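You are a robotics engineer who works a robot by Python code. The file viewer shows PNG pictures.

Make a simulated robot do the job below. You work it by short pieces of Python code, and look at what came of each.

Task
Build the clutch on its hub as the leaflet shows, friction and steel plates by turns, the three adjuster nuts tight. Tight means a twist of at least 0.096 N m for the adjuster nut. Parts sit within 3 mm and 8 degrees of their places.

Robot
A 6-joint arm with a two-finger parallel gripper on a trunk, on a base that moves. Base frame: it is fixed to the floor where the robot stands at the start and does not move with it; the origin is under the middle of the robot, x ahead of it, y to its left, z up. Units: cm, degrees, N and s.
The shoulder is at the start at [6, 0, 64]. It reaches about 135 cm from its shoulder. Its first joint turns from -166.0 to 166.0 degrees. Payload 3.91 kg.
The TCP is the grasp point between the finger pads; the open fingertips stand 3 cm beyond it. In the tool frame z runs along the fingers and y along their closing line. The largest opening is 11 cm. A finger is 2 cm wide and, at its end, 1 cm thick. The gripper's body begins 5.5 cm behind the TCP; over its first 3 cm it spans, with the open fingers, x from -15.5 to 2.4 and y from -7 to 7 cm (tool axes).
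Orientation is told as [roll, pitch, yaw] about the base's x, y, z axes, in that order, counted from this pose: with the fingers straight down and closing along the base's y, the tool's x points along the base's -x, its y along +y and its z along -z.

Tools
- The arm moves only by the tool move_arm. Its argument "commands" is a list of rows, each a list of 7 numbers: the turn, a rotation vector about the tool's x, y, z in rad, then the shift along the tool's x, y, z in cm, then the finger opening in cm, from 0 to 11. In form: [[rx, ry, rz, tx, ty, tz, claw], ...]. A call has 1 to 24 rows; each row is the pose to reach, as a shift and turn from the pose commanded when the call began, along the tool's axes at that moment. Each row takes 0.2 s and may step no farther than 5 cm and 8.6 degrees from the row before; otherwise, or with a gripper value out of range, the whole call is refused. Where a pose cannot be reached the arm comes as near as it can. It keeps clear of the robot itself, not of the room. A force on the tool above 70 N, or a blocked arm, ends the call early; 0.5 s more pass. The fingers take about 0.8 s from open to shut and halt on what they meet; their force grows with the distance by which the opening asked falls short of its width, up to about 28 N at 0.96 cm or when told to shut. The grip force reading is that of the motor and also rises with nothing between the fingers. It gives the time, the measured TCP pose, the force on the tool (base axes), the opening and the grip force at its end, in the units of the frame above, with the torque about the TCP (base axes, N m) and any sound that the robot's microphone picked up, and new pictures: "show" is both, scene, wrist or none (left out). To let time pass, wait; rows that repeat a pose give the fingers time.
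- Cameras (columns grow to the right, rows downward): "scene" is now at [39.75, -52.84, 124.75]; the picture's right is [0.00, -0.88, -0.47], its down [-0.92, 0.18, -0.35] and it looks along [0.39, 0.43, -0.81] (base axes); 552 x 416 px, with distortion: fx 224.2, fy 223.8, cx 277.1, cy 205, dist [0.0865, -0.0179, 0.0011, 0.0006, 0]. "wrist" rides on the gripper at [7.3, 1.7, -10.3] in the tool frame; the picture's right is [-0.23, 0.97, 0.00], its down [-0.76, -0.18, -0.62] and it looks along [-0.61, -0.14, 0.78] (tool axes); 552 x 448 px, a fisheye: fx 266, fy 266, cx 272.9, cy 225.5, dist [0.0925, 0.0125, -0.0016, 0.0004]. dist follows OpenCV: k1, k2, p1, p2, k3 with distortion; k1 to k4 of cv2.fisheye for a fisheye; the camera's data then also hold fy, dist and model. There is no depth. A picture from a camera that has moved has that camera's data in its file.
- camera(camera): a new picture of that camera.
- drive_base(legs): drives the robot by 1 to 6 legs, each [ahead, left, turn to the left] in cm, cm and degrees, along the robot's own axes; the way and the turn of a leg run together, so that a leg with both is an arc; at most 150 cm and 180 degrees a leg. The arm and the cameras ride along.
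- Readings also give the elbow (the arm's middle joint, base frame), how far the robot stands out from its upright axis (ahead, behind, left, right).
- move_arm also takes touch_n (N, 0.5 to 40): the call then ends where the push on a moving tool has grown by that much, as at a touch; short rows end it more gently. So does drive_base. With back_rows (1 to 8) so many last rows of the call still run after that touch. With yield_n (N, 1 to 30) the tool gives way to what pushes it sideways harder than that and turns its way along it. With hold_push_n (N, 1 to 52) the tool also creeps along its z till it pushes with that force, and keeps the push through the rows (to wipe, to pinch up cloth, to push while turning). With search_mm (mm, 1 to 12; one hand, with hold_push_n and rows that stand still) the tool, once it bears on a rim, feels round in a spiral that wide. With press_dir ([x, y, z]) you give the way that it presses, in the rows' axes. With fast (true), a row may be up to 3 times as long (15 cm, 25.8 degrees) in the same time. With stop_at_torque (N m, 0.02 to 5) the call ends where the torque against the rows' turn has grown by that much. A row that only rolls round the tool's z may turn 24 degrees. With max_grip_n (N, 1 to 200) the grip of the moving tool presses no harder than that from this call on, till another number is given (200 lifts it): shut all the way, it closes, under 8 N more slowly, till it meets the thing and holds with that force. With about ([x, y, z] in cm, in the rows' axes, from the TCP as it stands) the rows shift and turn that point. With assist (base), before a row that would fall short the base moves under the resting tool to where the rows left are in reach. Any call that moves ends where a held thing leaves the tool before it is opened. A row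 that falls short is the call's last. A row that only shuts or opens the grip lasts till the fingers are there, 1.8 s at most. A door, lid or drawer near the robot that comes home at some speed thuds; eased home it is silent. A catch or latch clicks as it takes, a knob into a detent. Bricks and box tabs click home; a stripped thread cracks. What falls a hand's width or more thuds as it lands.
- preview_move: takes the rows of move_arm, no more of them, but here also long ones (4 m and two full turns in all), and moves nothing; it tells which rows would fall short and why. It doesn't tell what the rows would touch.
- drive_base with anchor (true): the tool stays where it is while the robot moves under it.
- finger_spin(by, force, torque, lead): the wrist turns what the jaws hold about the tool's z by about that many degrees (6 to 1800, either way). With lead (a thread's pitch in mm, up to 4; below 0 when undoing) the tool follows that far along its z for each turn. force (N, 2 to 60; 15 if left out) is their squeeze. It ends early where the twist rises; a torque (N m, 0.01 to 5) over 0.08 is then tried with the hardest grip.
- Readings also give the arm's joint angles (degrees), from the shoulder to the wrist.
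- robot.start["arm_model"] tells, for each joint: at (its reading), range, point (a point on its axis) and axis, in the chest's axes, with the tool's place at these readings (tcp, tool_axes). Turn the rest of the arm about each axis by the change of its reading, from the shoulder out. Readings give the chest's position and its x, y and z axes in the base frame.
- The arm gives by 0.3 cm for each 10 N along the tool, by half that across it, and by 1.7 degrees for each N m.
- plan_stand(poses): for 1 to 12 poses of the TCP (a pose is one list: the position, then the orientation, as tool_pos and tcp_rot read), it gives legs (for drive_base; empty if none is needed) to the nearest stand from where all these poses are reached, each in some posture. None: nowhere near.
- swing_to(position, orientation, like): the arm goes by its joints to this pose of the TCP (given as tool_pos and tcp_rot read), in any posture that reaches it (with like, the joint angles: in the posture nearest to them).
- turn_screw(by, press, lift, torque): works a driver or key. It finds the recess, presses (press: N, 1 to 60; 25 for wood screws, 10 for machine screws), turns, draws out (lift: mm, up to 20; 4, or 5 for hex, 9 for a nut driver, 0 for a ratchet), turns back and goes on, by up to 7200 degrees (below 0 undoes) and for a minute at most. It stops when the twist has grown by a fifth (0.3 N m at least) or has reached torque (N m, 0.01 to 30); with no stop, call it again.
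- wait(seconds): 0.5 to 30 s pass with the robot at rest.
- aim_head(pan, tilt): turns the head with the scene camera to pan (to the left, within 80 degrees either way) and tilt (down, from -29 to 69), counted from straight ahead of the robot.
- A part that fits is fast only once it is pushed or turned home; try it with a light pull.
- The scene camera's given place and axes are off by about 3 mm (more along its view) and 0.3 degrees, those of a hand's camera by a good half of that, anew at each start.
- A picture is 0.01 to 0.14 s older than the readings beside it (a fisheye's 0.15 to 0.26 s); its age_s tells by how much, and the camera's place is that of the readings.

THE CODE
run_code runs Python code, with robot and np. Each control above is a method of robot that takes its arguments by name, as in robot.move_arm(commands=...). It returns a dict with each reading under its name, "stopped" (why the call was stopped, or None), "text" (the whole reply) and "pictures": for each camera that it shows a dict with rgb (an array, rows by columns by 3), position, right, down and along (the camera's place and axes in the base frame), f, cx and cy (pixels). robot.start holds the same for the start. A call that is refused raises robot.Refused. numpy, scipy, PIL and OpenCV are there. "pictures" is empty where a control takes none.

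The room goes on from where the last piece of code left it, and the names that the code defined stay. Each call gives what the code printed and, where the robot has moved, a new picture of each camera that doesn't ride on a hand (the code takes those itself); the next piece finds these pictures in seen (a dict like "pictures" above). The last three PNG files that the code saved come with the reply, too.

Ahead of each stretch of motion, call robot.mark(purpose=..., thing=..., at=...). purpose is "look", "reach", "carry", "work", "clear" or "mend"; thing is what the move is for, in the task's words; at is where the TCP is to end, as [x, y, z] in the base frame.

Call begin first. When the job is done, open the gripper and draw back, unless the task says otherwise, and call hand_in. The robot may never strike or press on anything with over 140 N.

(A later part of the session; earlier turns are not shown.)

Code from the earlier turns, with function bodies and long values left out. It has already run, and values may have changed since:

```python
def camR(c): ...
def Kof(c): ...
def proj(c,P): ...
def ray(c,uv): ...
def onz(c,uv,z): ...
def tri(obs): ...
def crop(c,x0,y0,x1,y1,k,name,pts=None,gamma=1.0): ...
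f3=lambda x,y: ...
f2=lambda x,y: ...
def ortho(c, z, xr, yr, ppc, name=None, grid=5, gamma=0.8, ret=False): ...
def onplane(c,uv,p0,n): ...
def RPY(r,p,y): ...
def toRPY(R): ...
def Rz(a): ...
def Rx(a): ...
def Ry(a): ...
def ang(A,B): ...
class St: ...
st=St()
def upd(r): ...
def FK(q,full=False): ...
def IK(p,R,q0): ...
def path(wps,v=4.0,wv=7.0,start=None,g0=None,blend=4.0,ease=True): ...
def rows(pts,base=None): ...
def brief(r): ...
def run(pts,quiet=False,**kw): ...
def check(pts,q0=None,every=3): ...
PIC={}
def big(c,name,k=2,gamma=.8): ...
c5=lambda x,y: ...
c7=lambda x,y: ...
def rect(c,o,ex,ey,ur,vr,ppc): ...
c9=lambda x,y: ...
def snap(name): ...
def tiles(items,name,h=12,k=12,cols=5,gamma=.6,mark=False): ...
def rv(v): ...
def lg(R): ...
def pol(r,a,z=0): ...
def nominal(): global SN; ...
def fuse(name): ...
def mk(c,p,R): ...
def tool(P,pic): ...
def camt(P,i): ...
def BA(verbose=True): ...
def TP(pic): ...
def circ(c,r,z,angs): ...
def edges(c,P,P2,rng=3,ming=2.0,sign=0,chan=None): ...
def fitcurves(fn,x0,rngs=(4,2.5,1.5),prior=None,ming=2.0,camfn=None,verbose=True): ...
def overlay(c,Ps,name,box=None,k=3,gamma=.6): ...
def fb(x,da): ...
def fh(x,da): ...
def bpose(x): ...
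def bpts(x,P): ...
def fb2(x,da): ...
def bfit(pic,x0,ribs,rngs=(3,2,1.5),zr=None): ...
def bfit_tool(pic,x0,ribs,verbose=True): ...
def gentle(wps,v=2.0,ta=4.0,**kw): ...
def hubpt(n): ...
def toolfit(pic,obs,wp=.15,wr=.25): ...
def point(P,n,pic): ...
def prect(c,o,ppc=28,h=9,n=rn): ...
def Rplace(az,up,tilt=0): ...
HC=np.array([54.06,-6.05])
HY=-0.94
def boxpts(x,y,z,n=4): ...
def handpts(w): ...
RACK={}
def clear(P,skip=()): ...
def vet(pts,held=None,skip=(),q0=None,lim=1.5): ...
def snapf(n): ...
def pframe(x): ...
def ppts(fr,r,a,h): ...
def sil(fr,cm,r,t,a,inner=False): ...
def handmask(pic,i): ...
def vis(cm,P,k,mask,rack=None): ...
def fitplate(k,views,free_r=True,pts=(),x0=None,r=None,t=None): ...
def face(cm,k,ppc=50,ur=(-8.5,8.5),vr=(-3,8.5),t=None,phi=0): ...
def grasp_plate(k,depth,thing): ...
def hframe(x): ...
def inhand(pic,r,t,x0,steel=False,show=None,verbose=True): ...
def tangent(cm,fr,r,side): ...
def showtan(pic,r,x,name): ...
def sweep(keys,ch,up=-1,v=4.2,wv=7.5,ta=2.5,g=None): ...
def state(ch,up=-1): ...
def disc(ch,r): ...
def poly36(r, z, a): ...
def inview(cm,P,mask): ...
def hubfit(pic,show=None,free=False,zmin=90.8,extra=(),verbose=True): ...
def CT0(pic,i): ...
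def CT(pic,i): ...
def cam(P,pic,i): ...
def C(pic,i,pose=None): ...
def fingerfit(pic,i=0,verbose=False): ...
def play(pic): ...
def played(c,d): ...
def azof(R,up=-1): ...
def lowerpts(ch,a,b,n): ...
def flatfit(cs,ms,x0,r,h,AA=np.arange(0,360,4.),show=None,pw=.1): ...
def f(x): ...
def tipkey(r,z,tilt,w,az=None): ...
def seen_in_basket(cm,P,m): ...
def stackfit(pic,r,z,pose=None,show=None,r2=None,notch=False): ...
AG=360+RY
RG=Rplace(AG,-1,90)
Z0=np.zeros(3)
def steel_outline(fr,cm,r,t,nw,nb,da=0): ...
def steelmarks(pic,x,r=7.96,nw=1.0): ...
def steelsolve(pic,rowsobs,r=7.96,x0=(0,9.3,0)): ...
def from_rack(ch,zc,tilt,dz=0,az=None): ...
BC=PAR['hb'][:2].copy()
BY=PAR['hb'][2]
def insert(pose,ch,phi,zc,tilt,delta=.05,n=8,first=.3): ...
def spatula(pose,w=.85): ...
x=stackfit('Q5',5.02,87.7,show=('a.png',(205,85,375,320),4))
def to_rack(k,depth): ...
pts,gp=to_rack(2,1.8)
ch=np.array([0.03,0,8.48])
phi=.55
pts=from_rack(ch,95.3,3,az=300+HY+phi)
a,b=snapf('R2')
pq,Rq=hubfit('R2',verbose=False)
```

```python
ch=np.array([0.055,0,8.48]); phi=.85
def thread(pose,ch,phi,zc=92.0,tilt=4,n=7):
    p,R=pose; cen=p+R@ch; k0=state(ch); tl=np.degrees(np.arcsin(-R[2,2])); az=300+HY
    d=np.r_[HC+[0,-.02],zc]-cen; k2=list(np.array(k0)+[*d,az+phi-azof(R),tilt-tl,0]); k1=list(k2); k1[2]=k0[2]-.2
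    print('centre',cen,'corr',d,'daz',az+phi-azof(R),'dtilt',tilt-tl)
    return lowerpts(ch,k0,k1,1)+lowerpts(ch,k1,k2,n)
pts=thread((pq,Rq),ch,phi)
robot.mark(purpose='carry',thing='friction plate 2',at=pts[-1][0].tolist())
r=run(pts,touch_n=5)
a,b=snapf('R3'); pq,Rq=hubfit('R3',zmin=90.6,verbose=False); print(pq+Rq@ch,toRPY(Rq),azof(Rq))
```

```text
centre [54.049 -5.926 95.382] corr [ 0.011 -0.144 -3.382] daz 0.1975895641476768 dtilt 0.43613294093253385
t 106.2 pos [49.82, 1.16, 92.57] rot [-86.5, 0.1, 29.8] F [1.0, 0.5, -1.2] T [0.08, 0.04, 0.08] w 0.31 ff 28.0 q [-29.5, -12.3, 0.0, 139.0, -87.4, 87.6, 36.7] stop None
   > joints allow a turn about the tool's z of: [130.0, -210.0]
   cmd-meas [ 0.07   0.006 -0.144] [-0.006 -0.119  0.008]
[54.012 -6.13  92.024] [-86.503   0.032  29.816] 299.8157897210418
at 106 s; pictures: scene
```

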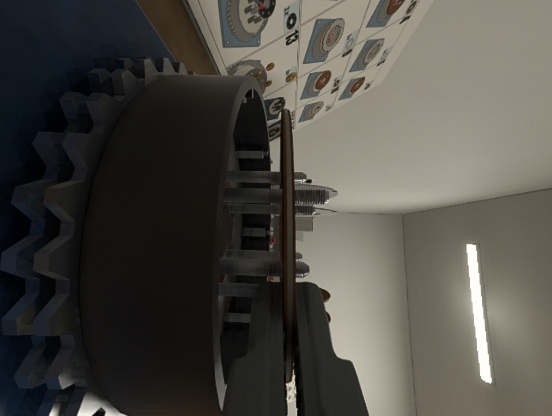

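```python
def release_tap(thing):
    p,R=st.cmd; z=R[:,2]; az=azof(R)
    robot.mark(purpose='work',thing=thing,at=tipkey(6.3,91.0,33,.9)[0].tolist())
    c=p+R@np.array([0,.4+.95,2.9]); z0=c[2]
    pts=[(p,R,.8),(p-1.0*z,R,.8),(p-2.1*z,R,.8),tipkey(8.0,z0+.45,9,.8,az),tipkey(8.0,z0+1.4,16,.8,az),tipkey(7.4,z0+2.0,23,.8,az),tipkey(6.5,z0+2.0,29,.8,az),tipkey(6.3,z0+1.4,32,.8,az),tipkey(6.3,91.7,33,.8,az),tipkey(6.3,91.0,33,.8,az)]
    print('corner z0',z0); vet(pts,lim=.2); return run(pts+[pts[-1]])
r=release_tap('friction plate 2')
a,b=snapf('R4'); big(b,'b.png',2,.7)
x=stackfit('R4',7.21,88.1,show=('a.png',(180,80,370,340),4))
```

```text
corner z0 90.90447502284735
0 [49.9  1.2 92.4] ['fing-basket 0.2'] 
rows 10 q lo [-32. -18. 130. -88.  73.  16.] hi [-24. -12. 139. -60.  90.  37.] max step 6.0
t 108.9 pos [50.18, 1.0, 93.81] rot [-57.1, 0.0, 29.5] F [-0.4, -0.7, 0.1] T [0.0, 0.02, -0.02] w 0.8 ff 0.1 q [-24.1, -17.5, 0.0, 130.2, -60.6, 73.6, 16.8] stop None
   > joints allow a turn about the tool's z of: [150.0, -180.0]
   cmd-meas [-0.095 -0.111 -0.098] [0.087 0.049 0.308]
n/mad [(26, 60, 0.36), (24, 38, 0.17)]
top face [54.059 -6.051 88.115  2.339 -0.805]
at 109 s; pictures: scene, b.png, a.png
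```

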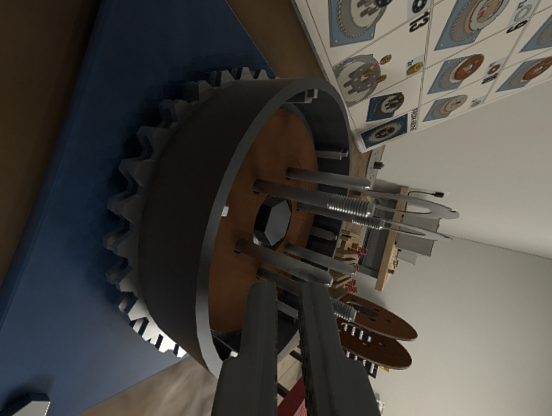

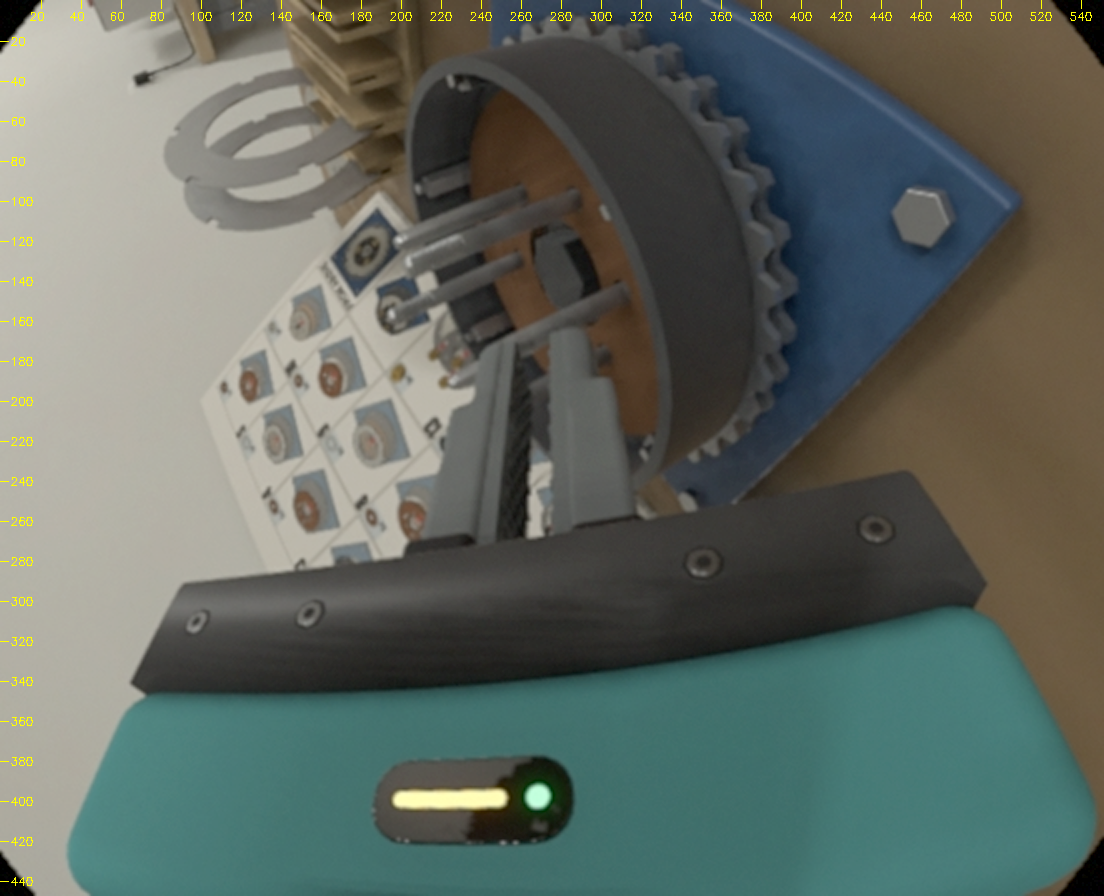

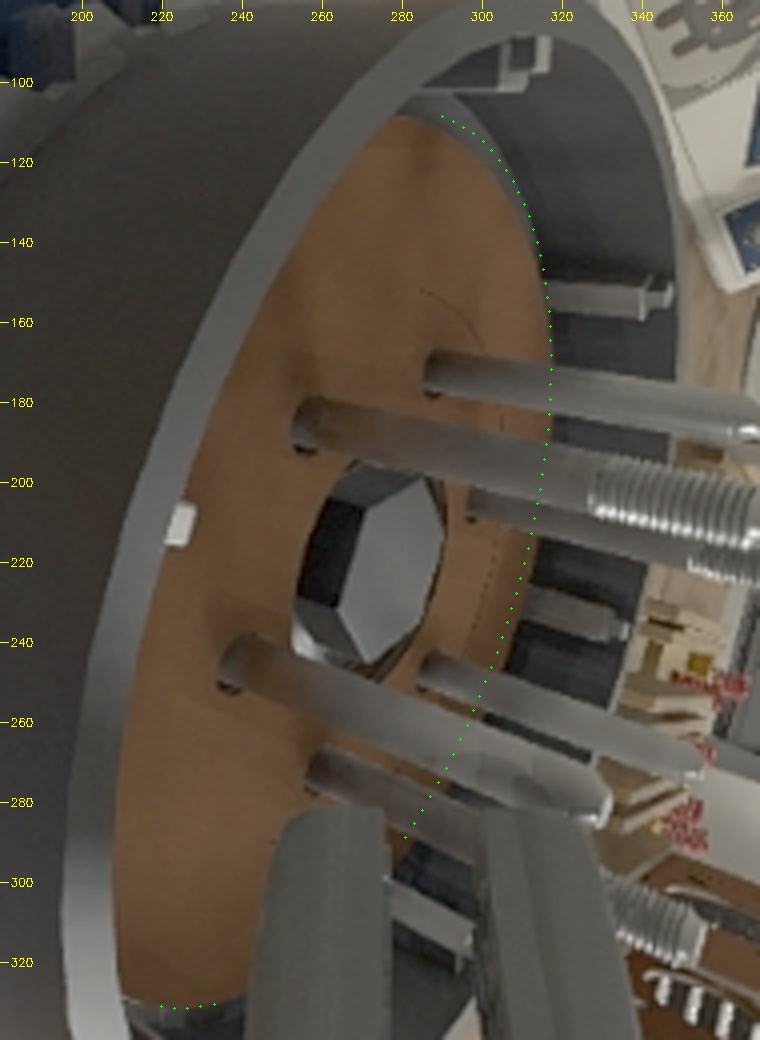

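```python
brown=lambda im:100*(im[...,0]-im[...,2])/(im[...,0]+im[...,2]+20)
def stackfit(pic,r,z,pose=None,show=None):
    pose=pose or hubfit(pic,verbose=False); cs=[C(pic,i,pose) for i in (0,1)]; ms=[handmask(pic,i) for i in (0,1)]; AA=np.arange(0,360,3.)
    P=lambda x,da:np.array(x[:3])+circ((0,0),r,0,AA+da)@rv([x[3],x[4],0]).T; x0=[*HC,z,0,0]
    sel=[seen_in_basket(c,P(x0,0),m) for c,m in zip(cs,ms)]
    fn=lambda x,da:[(c,P(x,da)[s],0,brown) for c,s in zip(cs,sel) if s.sum()]
    x=fitcurves(fn,x0,(6,3,2),prior=lambda x:np.r_[(np.array(x[:2])-HC)/.03,x[3:]/1.],ming=2.5)
    if show: overlay(cs[0],[a[1] for a in fn(x,0) if a[0] is cs[0]],*show)
    print('top face',x); return x
stackfit('P7',7.21,87.45); stackfit('Q5',4.92,87.65)
x=stackfit('R4',7.21,88.1,show=('a.png',(180,80,370,340),4))
```

```text
n/mad [(45, 57, 0.53), (29, 41, 0.56)]
top face [54.005 -6.043 87.602  0.695  0.547]
n/mad [(96, 120, 0.33), (83, 102, 0.38)]
top face [54.062 -6.063 87.571  0.244  0.423]
n/mad [(42, 60, 0.21), (6, 38, 1.8)]
top face [53.985 -6.051 87.992 -1.37   0.082]
at 109 s; pictures: a.png
```

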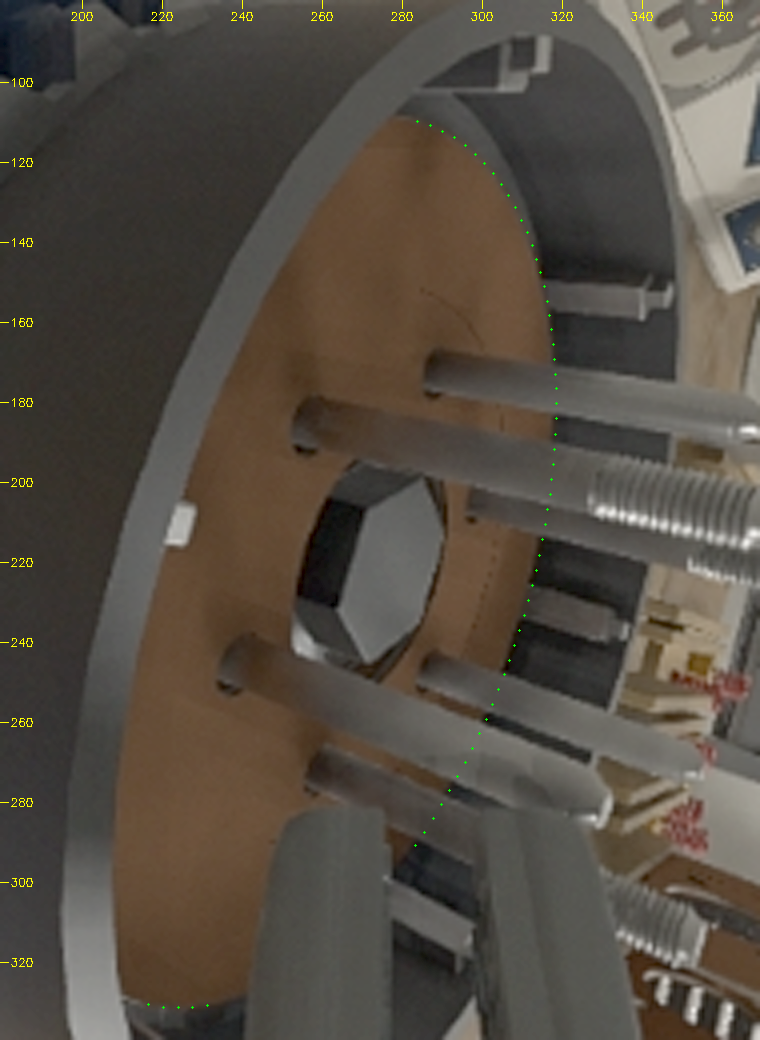

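```python
def holez(cm,d):
    zs=np.arange(86.5,93,.01); o={}
    for a,uv in d.items():
        P=np.r_[HC,0]+pol(3.61,HY+a)+zs[:,None]*[0,0,1]; e=np.linalg.norm(proj(cm,P)-uv,axis=1); o[a]=(round(zs[e.argmin()],2),round(e.min(),1))
    print(o)
holez(C('R4',0,hubfit('R4',verbose=False)),{60:(257,185.5),120:(240,245.5),180:(260,272),240:(287,247),300:(299,205.5),0:(288,172.5)})
holez(C('P7',0,hubfit('P7',verbose=False)),{60:(242,183),120:(225,241),180:(247.5,267),240:(275,243.5),0:(275,170.5)})
def to_rack(k,depth):
    v=RACK[k]; gp=v['c']+[0,0,v['r']-depth+3]; s=state(Z0); top=max(u['c'][2]+u['r'] for u in RACK.values())
    k1=(s[0]-.3,s[1]+.5,s[2]+4,s[3]+2,s[4]+10,1.7) if s[2]<95.5 else (s[0],s[1]-.3,max(s[2]+2,99.5),s[3]+4,s[4]+8,1.7)
    keys=[s,k1,((s[0]+gp[0])/2,-13,top+4,337,77,1.7),(gp[0],gp[1]+5,top+5.5,AG,90,1.7),(gp[0],gp[1],gp[2]+3.3,AG,90,1.7),(*gp,AG,90,1.7,1.6)]
    return sweep(keys,Z0,v=4.5,wv=8.1,ta=2.3),gp
pts,gp=to_rack(5,1.7); vet(pts,lim=1.0)
```

```text
{60: (np.float64(87.9), np.float64(1.2)), 120: (np.float64(87.98), np.float64(0.6)), 180: (np.float64(87.98), np.float64(0.4)), 240: (np.float64(88.01), np.float64(0.2)), 300: (np.float64(88.01), np.float64(1.3)), 0: (np.float64(87.89), np.float64(1.2))}
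{60: (np.float64(87.37), np.float64(0.9)), 120: (np.float64(87.4), np.float64(0.1)), 180: (np.float64(87.46), np.float64(0.3)), 240: (np.float64(87.48), np.float64(0.5)), 0: (np.float64(87.41), np.float64(1.2))}
14 [ 57.6 -33.1 102.7] ['fing-pl5 0.7'] 
15 [ 57.6 -33.1 102.1] ['fing-pl5 0.7'] 
rows 16 q lo [ -24.  -21.   91.  -61.   66. -122.] hi [ 33.   2. 130.   1.  89.  17.] max step 15.5
at 109 s; pictures: none, as the robot has not moved
```

```python
robot.mark(purpose='reach',thing='steel plate 2',at=gp.tolist())
r=run(pts); r=run([(gp,RG,0)]); a,b=snapf('S1')
p,R=fuse('S1'); ch=R.T@(RACK[5]['c']-p); ch[1]=0; phi=-np.degrees(np.arcsin(R[2,0])); print(ch,'phi',phi,play('S1'))
tiles(steelmarks('S1',[0,0,ch[2],0,0,phi],nw=1.06),'c.png',h=10,k=12,cols=6)
```

```text
t 113.1 pos [57.63, -33.22, 102.15] rot [0.1, -0.2, 88.9] F [-0.3, 0.4, 0.3] T [0.01, -0.02, 0.0] w 1.69 ff 0.2 q [32.9, 1.5, 0.0, 93.6, 0.3, 84.8, -121.8] stop None
   > joints allow a turn about the tool's z of: [290.0, -50.0]
   cmd-meas [-0.005  0.11  -0.06 ] [-0.202 -0.096  0.15 ]
t 113.7 pos [57.71, -33.09, 102.05] rot [0.1, -0.2, 88.9] F [0.8, -0.3, -0.7] T [0.02, -0.01, -0.01] w 0.15 ff 28.2 q [32.8, 1.4, 0.0, 93.7, 0.3, 84.9, -121.6] stop None
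   > mean force: [-0.45, -0.31, 0.34]
   > joints allow a turn about the tool's z of: [290.0, -50.0]
   cmd-meas [-0.085 -0.02   0.04 ] [-0.202 -0.096  0.15 ]
[0.07  0.    9.263] phi 0.2542240327995998 [-0.006 -0.021]
[array([286.397,  92.278]), array([241.607,  33.585])]
[[286.4, 92.3], [241.6, 33.6], [290.6, 203.2], [290.8, 236.2], [252.2, 129.7], [247.9, 108.3]]
at 114 s; pictures: scene, c.png
```

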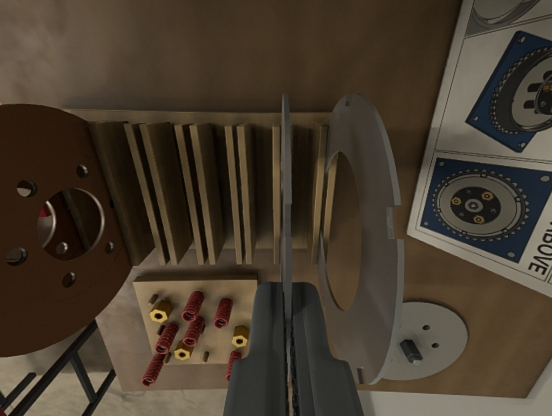

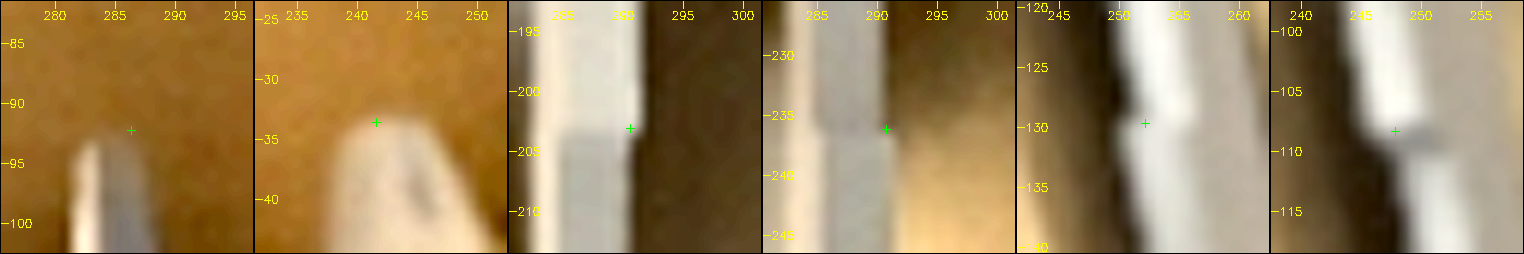

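```python
ch=np.array([0.06,0,9.27]); phi=.65; RACK.pop(5)
pts=from_rack(ch,93.0,13.5,az=300+BY+phi); vet(pts,disc(ch,7.96)[:24],lim=.6,skip=('rack',))
robot.mark(purpose='carry',thing='steel plate 2',at=pts[-1][0].tolist())
r=run(pts+[pts[-1]]*2)
a,b=snapf('S2'); pq,Rq=hubfit('S2',verbose=False); print(pq+Rq@ch,toRPY(Rq),azof(Rq),play('S2'))
tiles(steelmarks('S2',[ch[0],0,ch[2],0,0,phi],nw=1.06),'c.png',h=10,k=12,cols=6)
```

```text
rows 19 q lo [ -29.  -26.   87.  -78.   61. -122.] hi [ 33.   2. 134.   3.  93.  28.] max step 16.8
t 118.4 pos [49.67, 2.03, 95.33] rot [-76.0, -0.2, 29.6] F [-0.4, -0.5, -2.8] T [0.11, 0.05, 0.0] w 0.15 ff 27.7 q [-29.8, -15.8, 0.0, 134.0, -77.6, 83.5, 27.8] stop None
   > mean force: [-0.13, 0.19, -1.66]
   > joints allow a turn about the tool's z of: [140.0, -200.0]
   cmd-meas [-0.005 -0.21  -0.166] [-0.534 -0.073 -0.037]
[53.976 -5.892 93.191] [-76.015  -0.337  29.645] 299.64509720805006 [-0.002 -0.021]
[array([286.346,  93.55 ]), array([241.335,  32.675])]
[[286.3, 93.6], [241.3, 32.7], [290.6, 203.0], [290.7, 235.8], [252.1, 129.6], [247.7, 108.2]]
at 118 s; pictures: scene, c.png
```

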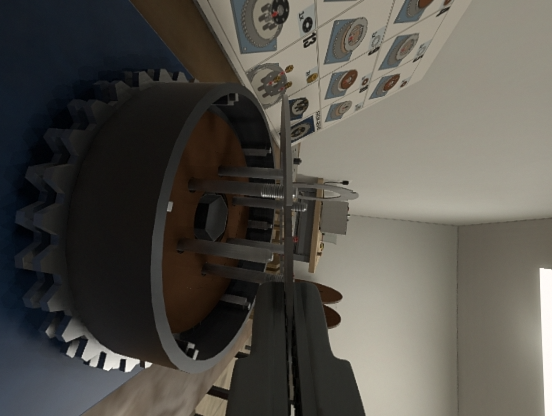

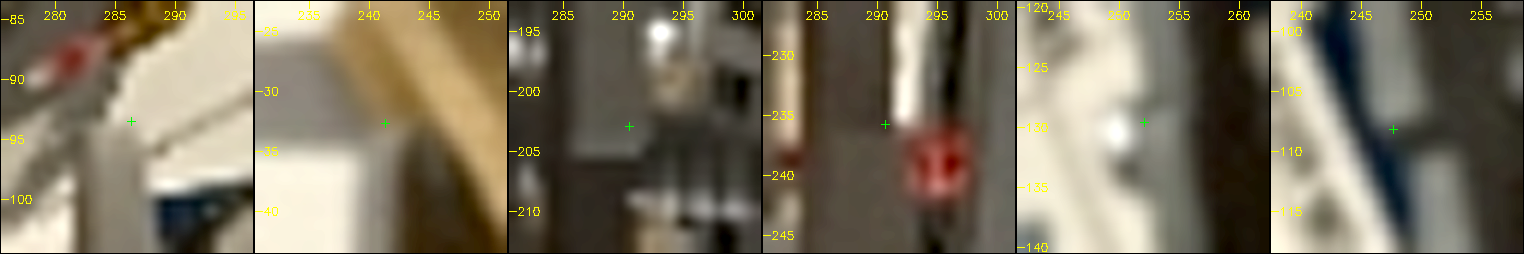

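```python
y=steelsolve('S2',[93.7,32.6,205.3,np.nan,107.4,128.7])
ch=np.array([0.07,0,9.23]); phi=.42
pts=insert((pq,Rq),ch,phi,89.72,13.6,delta=.07)
robot.mark(purpose='carry',thing='steel plate 2',at=pts[-1][0].tolist())
r=run(pts,touch_n=4)
a,b=snapf('S3'); pq,Rq=hubfit('S3',verbose=False); print(pq+Rq@ch,toRPY(Rq),azof(Rq))
crop(a,230,70,330,170,8,'a.png',gamma=.55); crop(b,215,15,300,100,8,'b.png',gamma=.55)
```

```text
cx,cz,phi,nw [0.067 9.213 0.276 1.07 ] res [-0.076 -0.081 -0.015 -0.325  0.274 -0.319] sd [0.022 0.039 0.188 0.024]
centre [53.948 -5.863 93.201] corr [ 0.165 -0.295 -3.481] daz -0.3115053154476186 dtilt -0.38494767727915224
t 121.8 pos [49.76, 1.79, 91.8] rot [-77.1, -0.1, 29.2] F [-2.8, 2.5, -0.5] T [0.09, 0.04, 0.07] w 0.15 ff 28.4 q [-29.5, -13.5, 0.0, 136.8, -79.0, 83.0, 32.9] stop stopped in row 9: the force on the tool changed by as much as was asked; the commanded pose now lies on the row's line, as far along as the tool got
   > joints allow a turn about the tool's z of: [140.0, -200.0]
   > stopped in row 9: the force on the tool changed by as much as was asked; the commanded pose now lies on the row's line, as far along as the tool got
[54.151 -6.11  89.762] [-77.016  -0.164  29.219] 299.21940554260624
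at 122 s; pictures: scene, a.png, b.png
```

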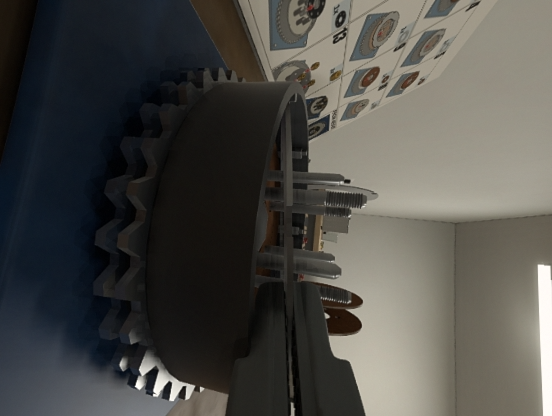

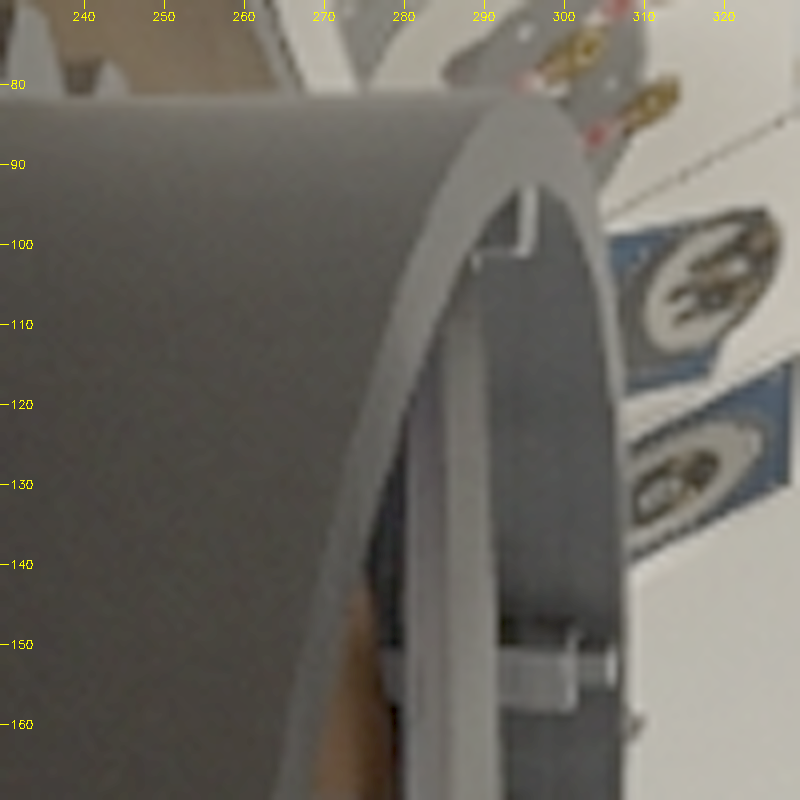

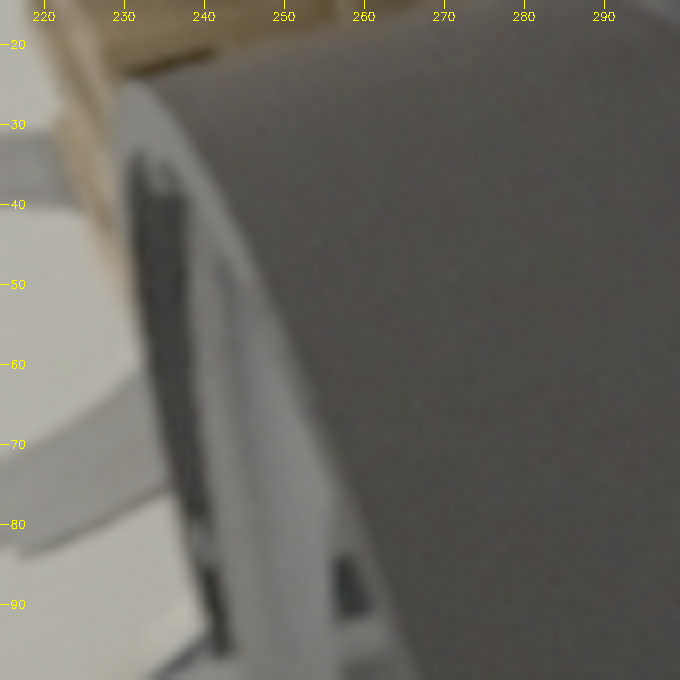

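```python
pts=spatula((pq,Rq)); vet([(p-(st.cmd[0]-pq),R,g) for p,R,g in pts],lim=.2)
robot.mark(purpose='clear',thing='steel plate 2',at=pts[-1][0].tolist())
r=run(pts+[pts[-1]])
a,b=snapf('S4'); big(b,'b.png',2,.7)
x=stackfit('S4',4.92,88.2,show=('a.png',(205,85,375,320),4))
```

```text
tip r,z 6.0601715052085945 91.01090913739385 edge z 91.38901963274643
rows 8 q lo [-30. -19. 125. -79.  75.   8.] hi [-24. -14. 137. -49.  83.  33.] max step 6.9
t 124.1 pos [49.22, 2.44, 96.84] rot [-46.7, -0.3, 29.1] F [-0.3, 0.6, 0.1] T [0.0, 0.01, 0.0] w 0.92 ff 0.0 q [-23.3, -19.0, 0.0, 124.9, -48.7, 74.8, 8.3] stop None
   > joints allow a turn about the tool's z of: [160.0, -180.0]
   cmd-meas [0.03  0.269 0.094] [-0.495  0.067  0.099]
n/mad [(97, 120, 0.37), (83, 100, 0.32)]
top face [54.051 -5.989 88.138  0.496 -0.017]
at 124 s; pictures: scene, b.png, a.png
```

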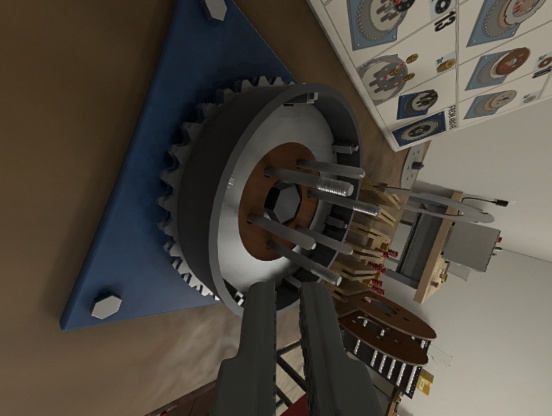

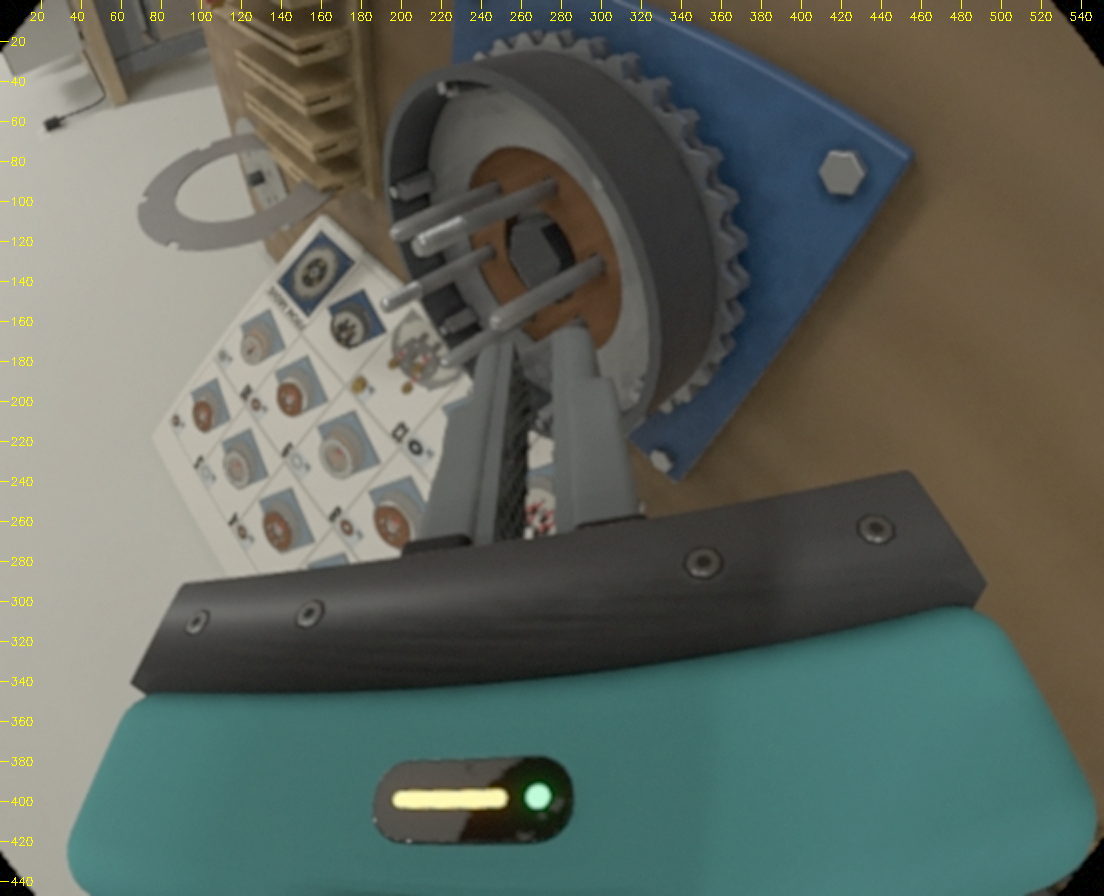

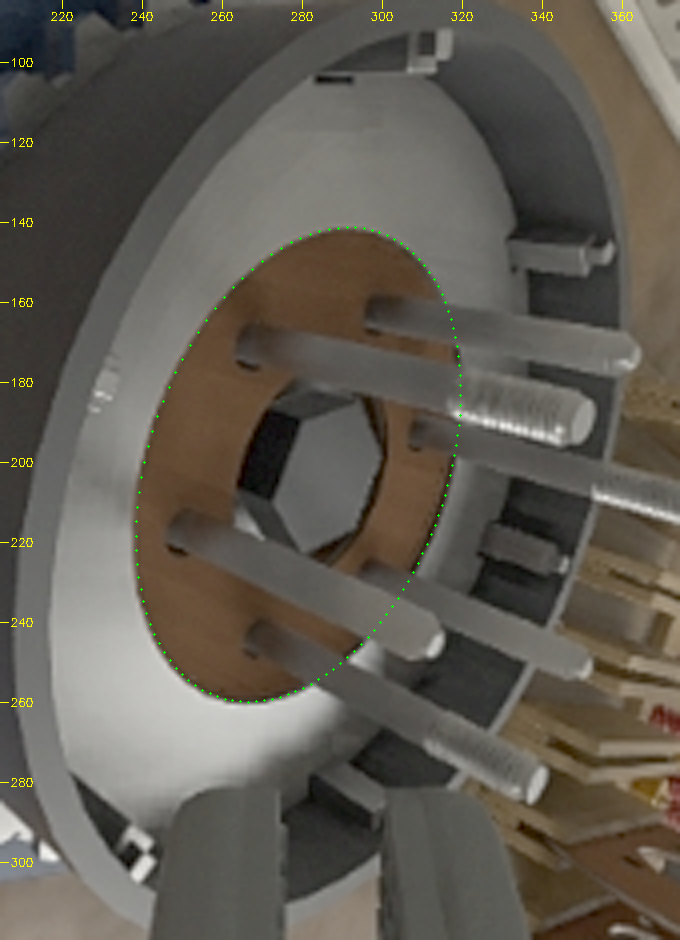

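```python
def fetch_friction(k,thing,tag):
    global ch,phi,pq,Rq
    pts,gp=to_rack(k,1.8); vet(pts,lim=.6)
    robot.mark(purpose='reach',thing=thing,at=gp.tolist())
    r=run(pts); r=run([(gp,RG,0)]); snapf(tag+'1')
    assert .2<st.w<.45 and not r['stopped']
    p,R=fuse(tag+'1'); ch=R.T@(RACK[k]['c']-p); phi=-np.degrees(np.arcsin(R[2,0])); print(ch,'phi',phi); ch[1]=0; ch[0]-=.02; RACK.pop(k); phi+=.15
    pts=from_rack(ch,95.2,3,az=300+HY+phi); vet(pts,disc(ch,7.28)[:24],lim=.7,skip=('rack',))
    robot.mark(purpose='carry',thing=thing,at=pts[-1][0].tolist())
    r=run(pts+[pts[-1]]*2)
    snapf(tag+'2'); pq,Rq=hubfit(tag+'2',verbose=False); print(pq+Rq@ch,toRPY(Rq),azof(Rq),play(tag+'2'))
    tiles(showtan(tag+'1',7.21,np.r_[ch,0,0,0],'')+showtan(tag+'2',7.21,np.r_[ch,0,0,0],''),'c.png',h=12,k=14,cols=4)
fetch_friction(1,'friction plate 3','T')
```

```text
rows 15 q lo [ -23.  -23.  102.  -49.   69. -130.] hi [ 41.  -9. 125.   2.  89.   8.] max step 16.8
t 128.3 pos [43.81, -33.04, 100.46] rot [0.1, -0.3, 88.9] F [0.7, 0.3, -0.2] T [-0.02, -0.03, -0.03] w 1.72 ff 0.1 q [41.4, -9.0, 0.0, 106.1, 0.2, 83.2, -130.4] stop None
   > joints allow a turn about the tool's z of: [300.0, -40.0]
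   cmd-meas [-0.205  0.154  0.18 ] [-0.302 -0.095  0.15 ]
t 128.9 pos [43.8, -33.02, 100.46] rot [0.2, -0.3, 88.9] F [-0.6, 0.3, 1.0] T [0.01, 0.01, -0.01] w 0.3 ff 27.6 q [41.3, -9.0, 0.0, 106.1, 0.1, 83.3, -130.3] stop None
   > mean force: [-0.38, -0.34, 0.08]
   > joints allow a turn about the tool's z of: [300.0, -40.0]
   cmd-meas [-0.195  0.134  0.18 ] [-0.304 -0.195  0.149]
[-0.071  0.058  8.309] phi 0.3339521162914592
rows 20 q lo [ -29.  -29.  100.  -88.   58. -130.] hi [ 41.  -9. 137.   4.  92.  33.] max step 16.9
t 134.2 pos [49.87, 0.84, 95.85] rot [-86.4, -0.1, 29.7] F [0.0, 0.0, -1.4] T [0.1, 0.07, 0.02] w 0.3 ff 27.7 q [-29.1, -14.4, 0.0, 136.7, -87.4, 87.6, 32.4] stop None
   > mean force: [0.0, -0.19, -1.5]
   > joints allow a turn about the tool's z of: [140.0, -200.0]
   cmd-meas [ 0.019  0.284 -0.215] [-0.571 -0.21  -0.157]
[54.08  -6.2   95.338] [-86.491  -0.193  29.74 ] 299.7404309377283 [-0.    -0.021]
[array([286.484, 106.637]), array([244.104,  46.582])]
[array([286.489, 106.493]), array([244.104,  46.582])]
at 134 s; pictures: scene, c.png
```

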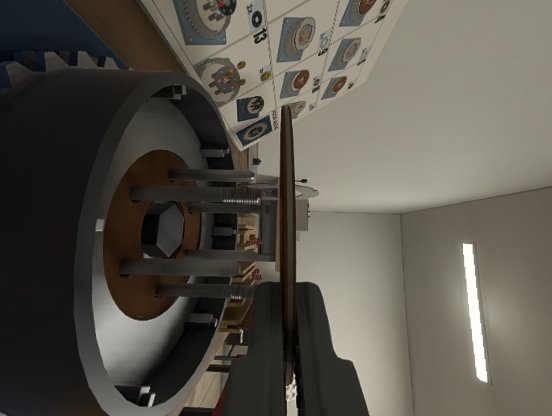

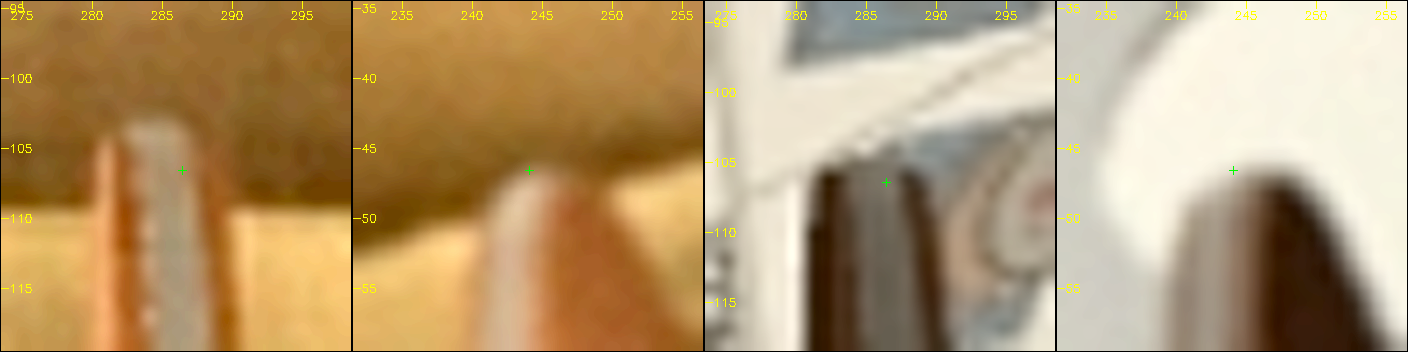

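```python
it=[]
for pic,c_ in (('P3',[0,0,8.37]),('R2',[.055,0,8.48]),('T2',[-.13,0,8.31])):
    cm=CT(pic,0); u=proj(cm,tangent(cm,hframe([*c_,0,0,0]),7.27,-1))[0]; it.append((cm,u)); print(u)
tiles(it,'c.png',h=14,k=14,cols=3)
```

```text
[287.129 384.277]
[286.973 381.863]
[287.233 383.943]
at 134 s; pictures: c.png
```

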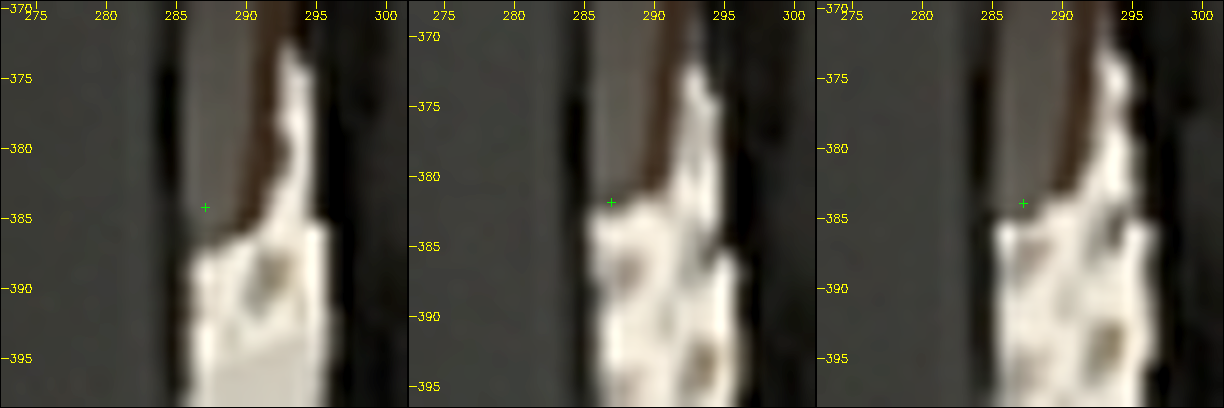

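```python
ch=np.array([-.13,0,8.28]); phi=.55
pts=thread((pq,Rq),ch,phi)
robot.mark(purpose='carry',thing='friction plate 3',at=pts[-1][0].tolist())
r=run(pts,touch_n=5)
a,b=snapf('T3'); pq,Rq=hubfit('T3',zmin=90.6,verbose=False); cen=pq+Rq@ch; print(cen,toRPY(Rq),azof(Rq))
if cen[2]<92.3 and np.linalg.norm(st.F[:2])<6:
    r=release_tap('friction plate 3'); a,b=snapf('T4')
    x=stackfit('T4',7.21,88.5,show=('a.png',(180,80,370,340),4))
```

```text
centre [54.1   -6.155 95.34 ] corr [-0.04   0.085 -3.34 ] daz -0.13043093772830616 dtilt 0.49059661765108853
t 136.5 pos [49.9, 1.17, 92.52] rot [-86.2, 0.1, 29.4] F [1.3, 0.8, -0.7] T [0.14, 0.03, 0.08] w 0.3 ff 27.8 q [-29.2, -12.3, 0.0, 139.0, -87.2, 87.4, 36.7] stop None
   > joints allow a turn about the tool's z of: [130.0, -200.0]
   cmd-meas [-0.032  0.046 -0.154] [-0.22  -0.239  0.014]
[54.046 -6.16  91.88 ] [-86.257  -0.009  29.557] 299.5571408292811
corner z0 90.84183551886306
0 [49.9  1.2 92.4] ['fing-basket 0.1'] 
rows 10 q lo [-32. -18. 129. -87.  73.  16.] hi [-24. -12. 139. -60.  90.  37.] max step 5.9
t 139.7 pos [50.26, 0.7, 93.75] rot [-56.5, 0.1, 29.6] F [0.5, -0.5, 0.5] T [0.0, 0.05, -0.01] w 0.87 ff 0.1 q [-23.7, -17.5, 0.0, 130.1, -60.3, 73.0, 16.4] stop None
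   > joints allow a turn about the tool's z of: [150.0, -180.0]
   cmd-meas [-0.127  0.216 -0.038] [-0.386 -0.333 -0.186]
n/mad [(46, 62, 0.22), (31, 40, 0.51)]
top face [53.973 -5.974 88.498 -1.185 -0.061]
at 140 s; pictures: scene, a.png
```

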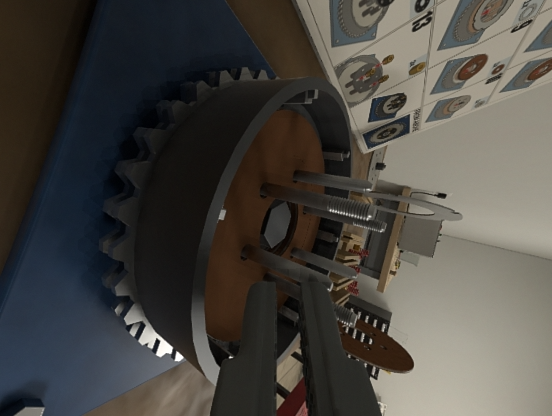

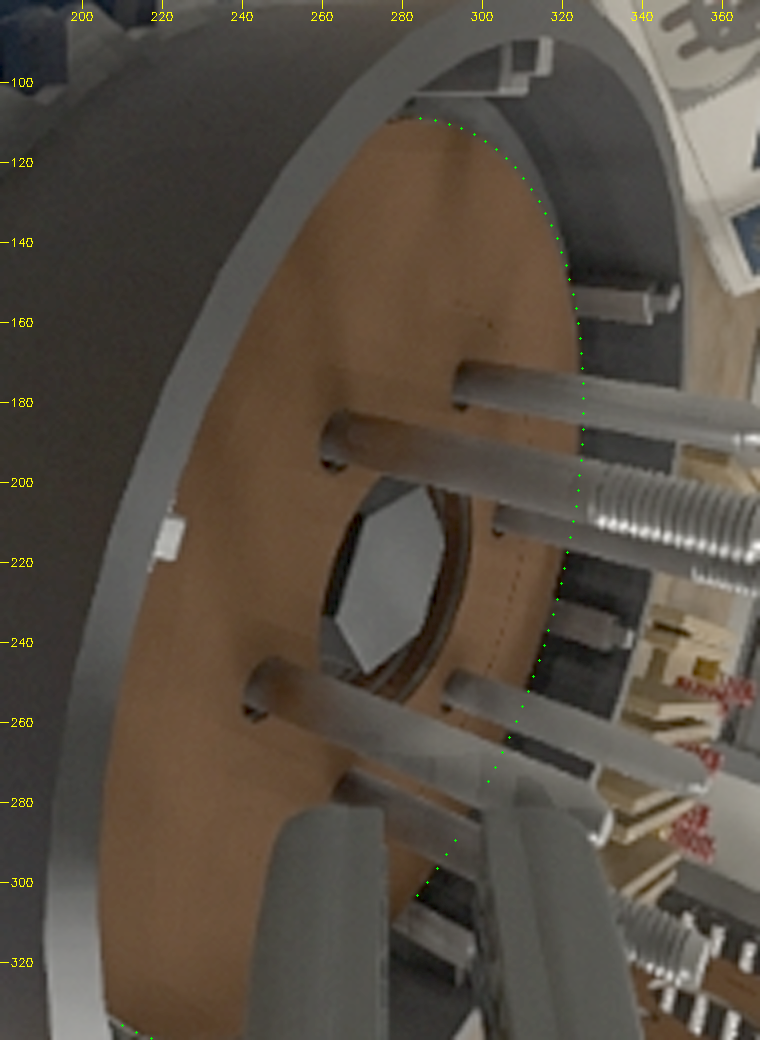

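```python
holez(C('T4',0,hubfit('T4',verbose=False)),{60:(264,189.5),120:(245.5,252),180:(267,278),240:(293,252),300:(305.5,209.5),0:(295.5,175.5)})
pts,gp=to_rack(6,1.7); vet(pts,lim=.6)
robot.mark(purpose='reach',thing='steel plate 3',at=gp.tolist())
r=run(pts); r=run([(gp,RG,0)]); a,b=snapf('U1'); assert .08<st.w<.3
p,R=fuse('U1'); ch=R.T@(RACK[6]['c']-p); ch[1]=0; phi=-np.degrees(np.arcsin(R[2,0])); print(ch,'phi',phi,play('U1')); RACK.pop(6)
pts=from_rack(ch,92.8,11.5,az=300+BY+phi); vet(pts,disc(ch,7.96)[:24],lim=.6,skip=('rack',))
robot.mark(purpose='carry',thing='steel plate 3',at=pts[-1][0].tolist())
r=run(pts+[pts[-1]]*2)
a,b=snapf('U2'); pq,Rq=hubfit('U2',verbose=False); print(pq+Rq@ch,toRPY(Rq),azof(Rq),play('U2'))
tiles(steelmarks('U1',[ch[0],0,ch[2],0,0,phi],nw=1.06)+steelmarks('U2',[ch[0],0,ch[2],0,0,phi],nw=1.06),'c.png',h=10,k=12,cols=6)
```

```text
{60: (np.float64(88.41), np.float64(1.6)), 120: (np.float64(88.45), np.float64(1.9)), 180: (np.float64(88.54), np.float64(0.4)), 240: (np.float64(88.48), np.float64(1.0)), 300: (np.float64(88.49), np.float64(2.1)), 0: (np.float64(88.41), np.float64(1.3))}
rows 16 q lo [ -24.  -21.   87.  -60.   66. -120.] hi [ 31.   5. 130.   1.  89.  16.] max step 15.4
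t 143.9 pos [61.11, -33.49, 101.87] rot [0.1, -0.5, 88.8] F [-0.5, 1.2, -0.3] T [-0.02, 0.01, 0.0] w 1.67 ff 0.0 q [31.5, 4.5, 0.0, 90.4, 0.3, 85.2, -120.3] stop None
   > joints allow a turn about the tool's z of: [290.0, -50.0]
   cmd-meas [0.02  0.324 0.22 ] [-0.502 -0.091  0.25 ]
t 144.5 pos [61.2, -33.3, 101.84] rot [0.1, -0.5, 88.8] F [-0.1, -0.1, 0.1] T [-0.03, -0.06, 0.02] w 0.16 ff 27.9 q [31.3, 4.5, 0.0, 90.5, 0.3, 85.2, -120.2] stop None
   > mean force: [-0.18, -0.38, -0.39]
   > joints allow a turn about the tool's z of: [290.0, -50.0]
   cmd-meas [-0.07   0.134  0.25 ] [-0.502 -0.091  0.25 ]
[-0.06   0.     9.087] phi 0.36467217681133807 [-0.007 -0.021]
rows 20 q lo [ -30.  -26.   84.  -80.   60. -120.] hi [ 31.   4. 135.   2.  93.  30.] max step 16.0
t 149.9 pos [49.59, 1.5, 94.55] rot [-78.1, -0.2, 29.5] F [-0.2, 0.1, -2.3] T [0.13, 0.07, 0.0] w 0.16 ff 28.3 q [-29.3, -15.2, 0.0, 135.3, -79.7, 83.9, 29.8] stop None
   > mean force: [-0.14, -0.11, -1.97]
   > joints allow a turn about the tool's z of: [140.0, -200.0]
   cmd-meas [0.063 0.188 0.062] [-0.447 -0.022 -0.222]
[54.063 -6.248 92.71 ] [-78.051  -0.195  29.471] 299.4714856634471 [ 0.006 -0.021]
[array([286.572,  90.701]), array([241.599,  34.468])]
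[[286.6, 90.7], [241.6, 34.5], [291.0, 203.1], [291.1, 237.0], [252.3, 132.4], [247.9, 110.8]]
[array([286.583,  90.406]), array([241.599,  34.468])]
[[286.6, 90.4], [241.6, 34.5], [291.0, 202.8], [291.1, 236.6], [252.3, 132.4], [247.9, 110.8]]
at 150 s; pictures: scene, c.png
```

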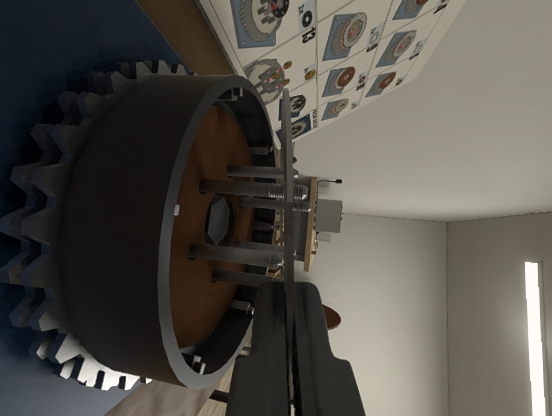

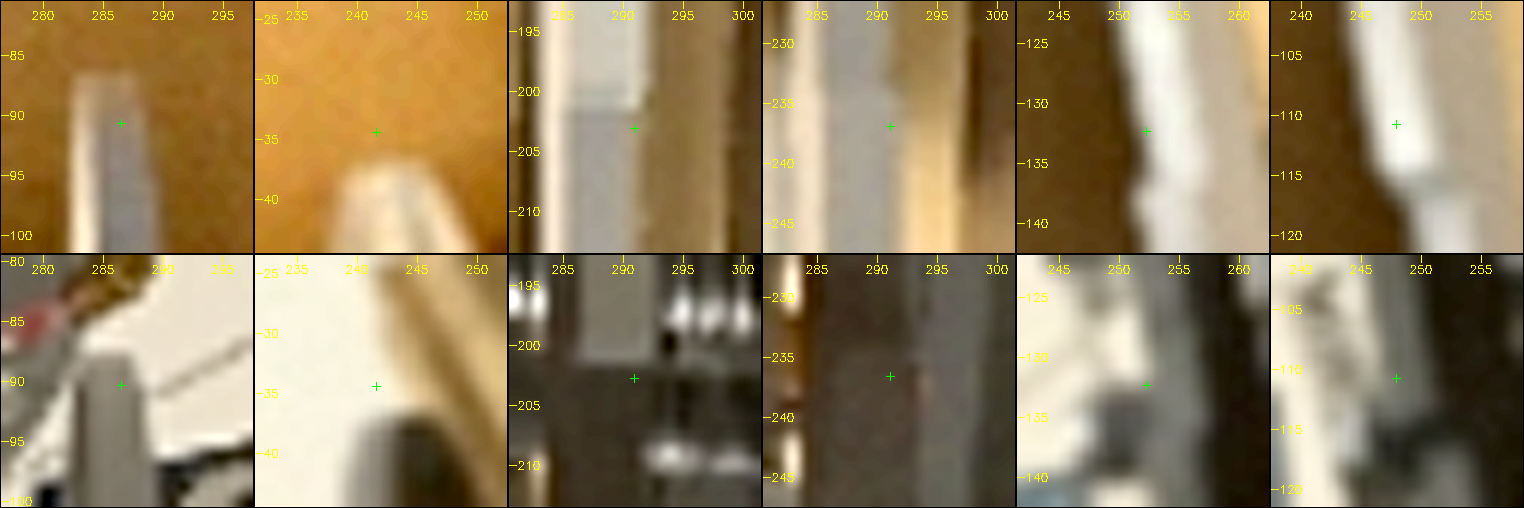

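```python
y1=steelsolve('U1',[86.5,36.7,199.8,233.8,115.2,136.3])
y=steelsolve('U2',[87.6,36.5,201.5,235.3,114.2,np.nan])
ch=np.array([y[0],0,(y[1]+y1[1])/2-.02]); phi=(y[2]+y1[2]+.5)/3; print(ch,phi)
pts=insert((pq,Rq),ch,phi,90.03,11.6,delta=.04,n=6)
robot.mark(purpose='carry',thing='steel plate 3',at=pts[-1][0].tolist())
r=run(pts,touch_n=4)
a,b=snapf('U3'); pq,Rq=hubfit('U3',verbose=False); print(pq+Rq@ch,toRPY(Rq),azof(Rq))
crop(a,230,70,330,170,8,'a.png',gamma=.55); crop(b,215,15,300,100,8,'b.png',gamma=.55)
```

```text
cx,cz,phi,nw [-0.223  8.971  0.422  1.048] res [ 0.287  0.41  -0.332  0.267 -0.401  0.268 -1.07 ] sd [0.021 0.03  0.175 0.014]
cx,cz,phi,nw [-0.176  8.947  0.374  1.043] res [-0.234 -0.459 -0.517  0.402 -0.224 -1.234] sd [0.021 0.041 0.208 0.015]
[-0.176  0.     8.939] 0.4318511552586326
centre [54.092 -6.065 92.741] corr [ 0.006 -0.067 -2.711] daz -0.12604261558601593 dtilt -0.3489850334576605
t 151.8 pos [49.82, 1.55, 91.83] rot [-78.5, 0.0, 29.2] F [0.6, 0.1, -1.1] T [0.09, 0.01, -0.01] w 0.16 ff 28.3 q [-29.3, -13.4, 0.0, 137.3, -80.3, 83.7, 33.5] stop None
   > joints allow a turn about the tool's z of: [130.0, -200.0]
   cmd-meas [-0.15   0.09   0.017] [-0.305 -0.17  -0.048]
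[54.155 -6.049 90.154] [-78.458   0.346  29.107] 299.1074789103413
at 152 s; pictures: scene, a.png, b.png
```

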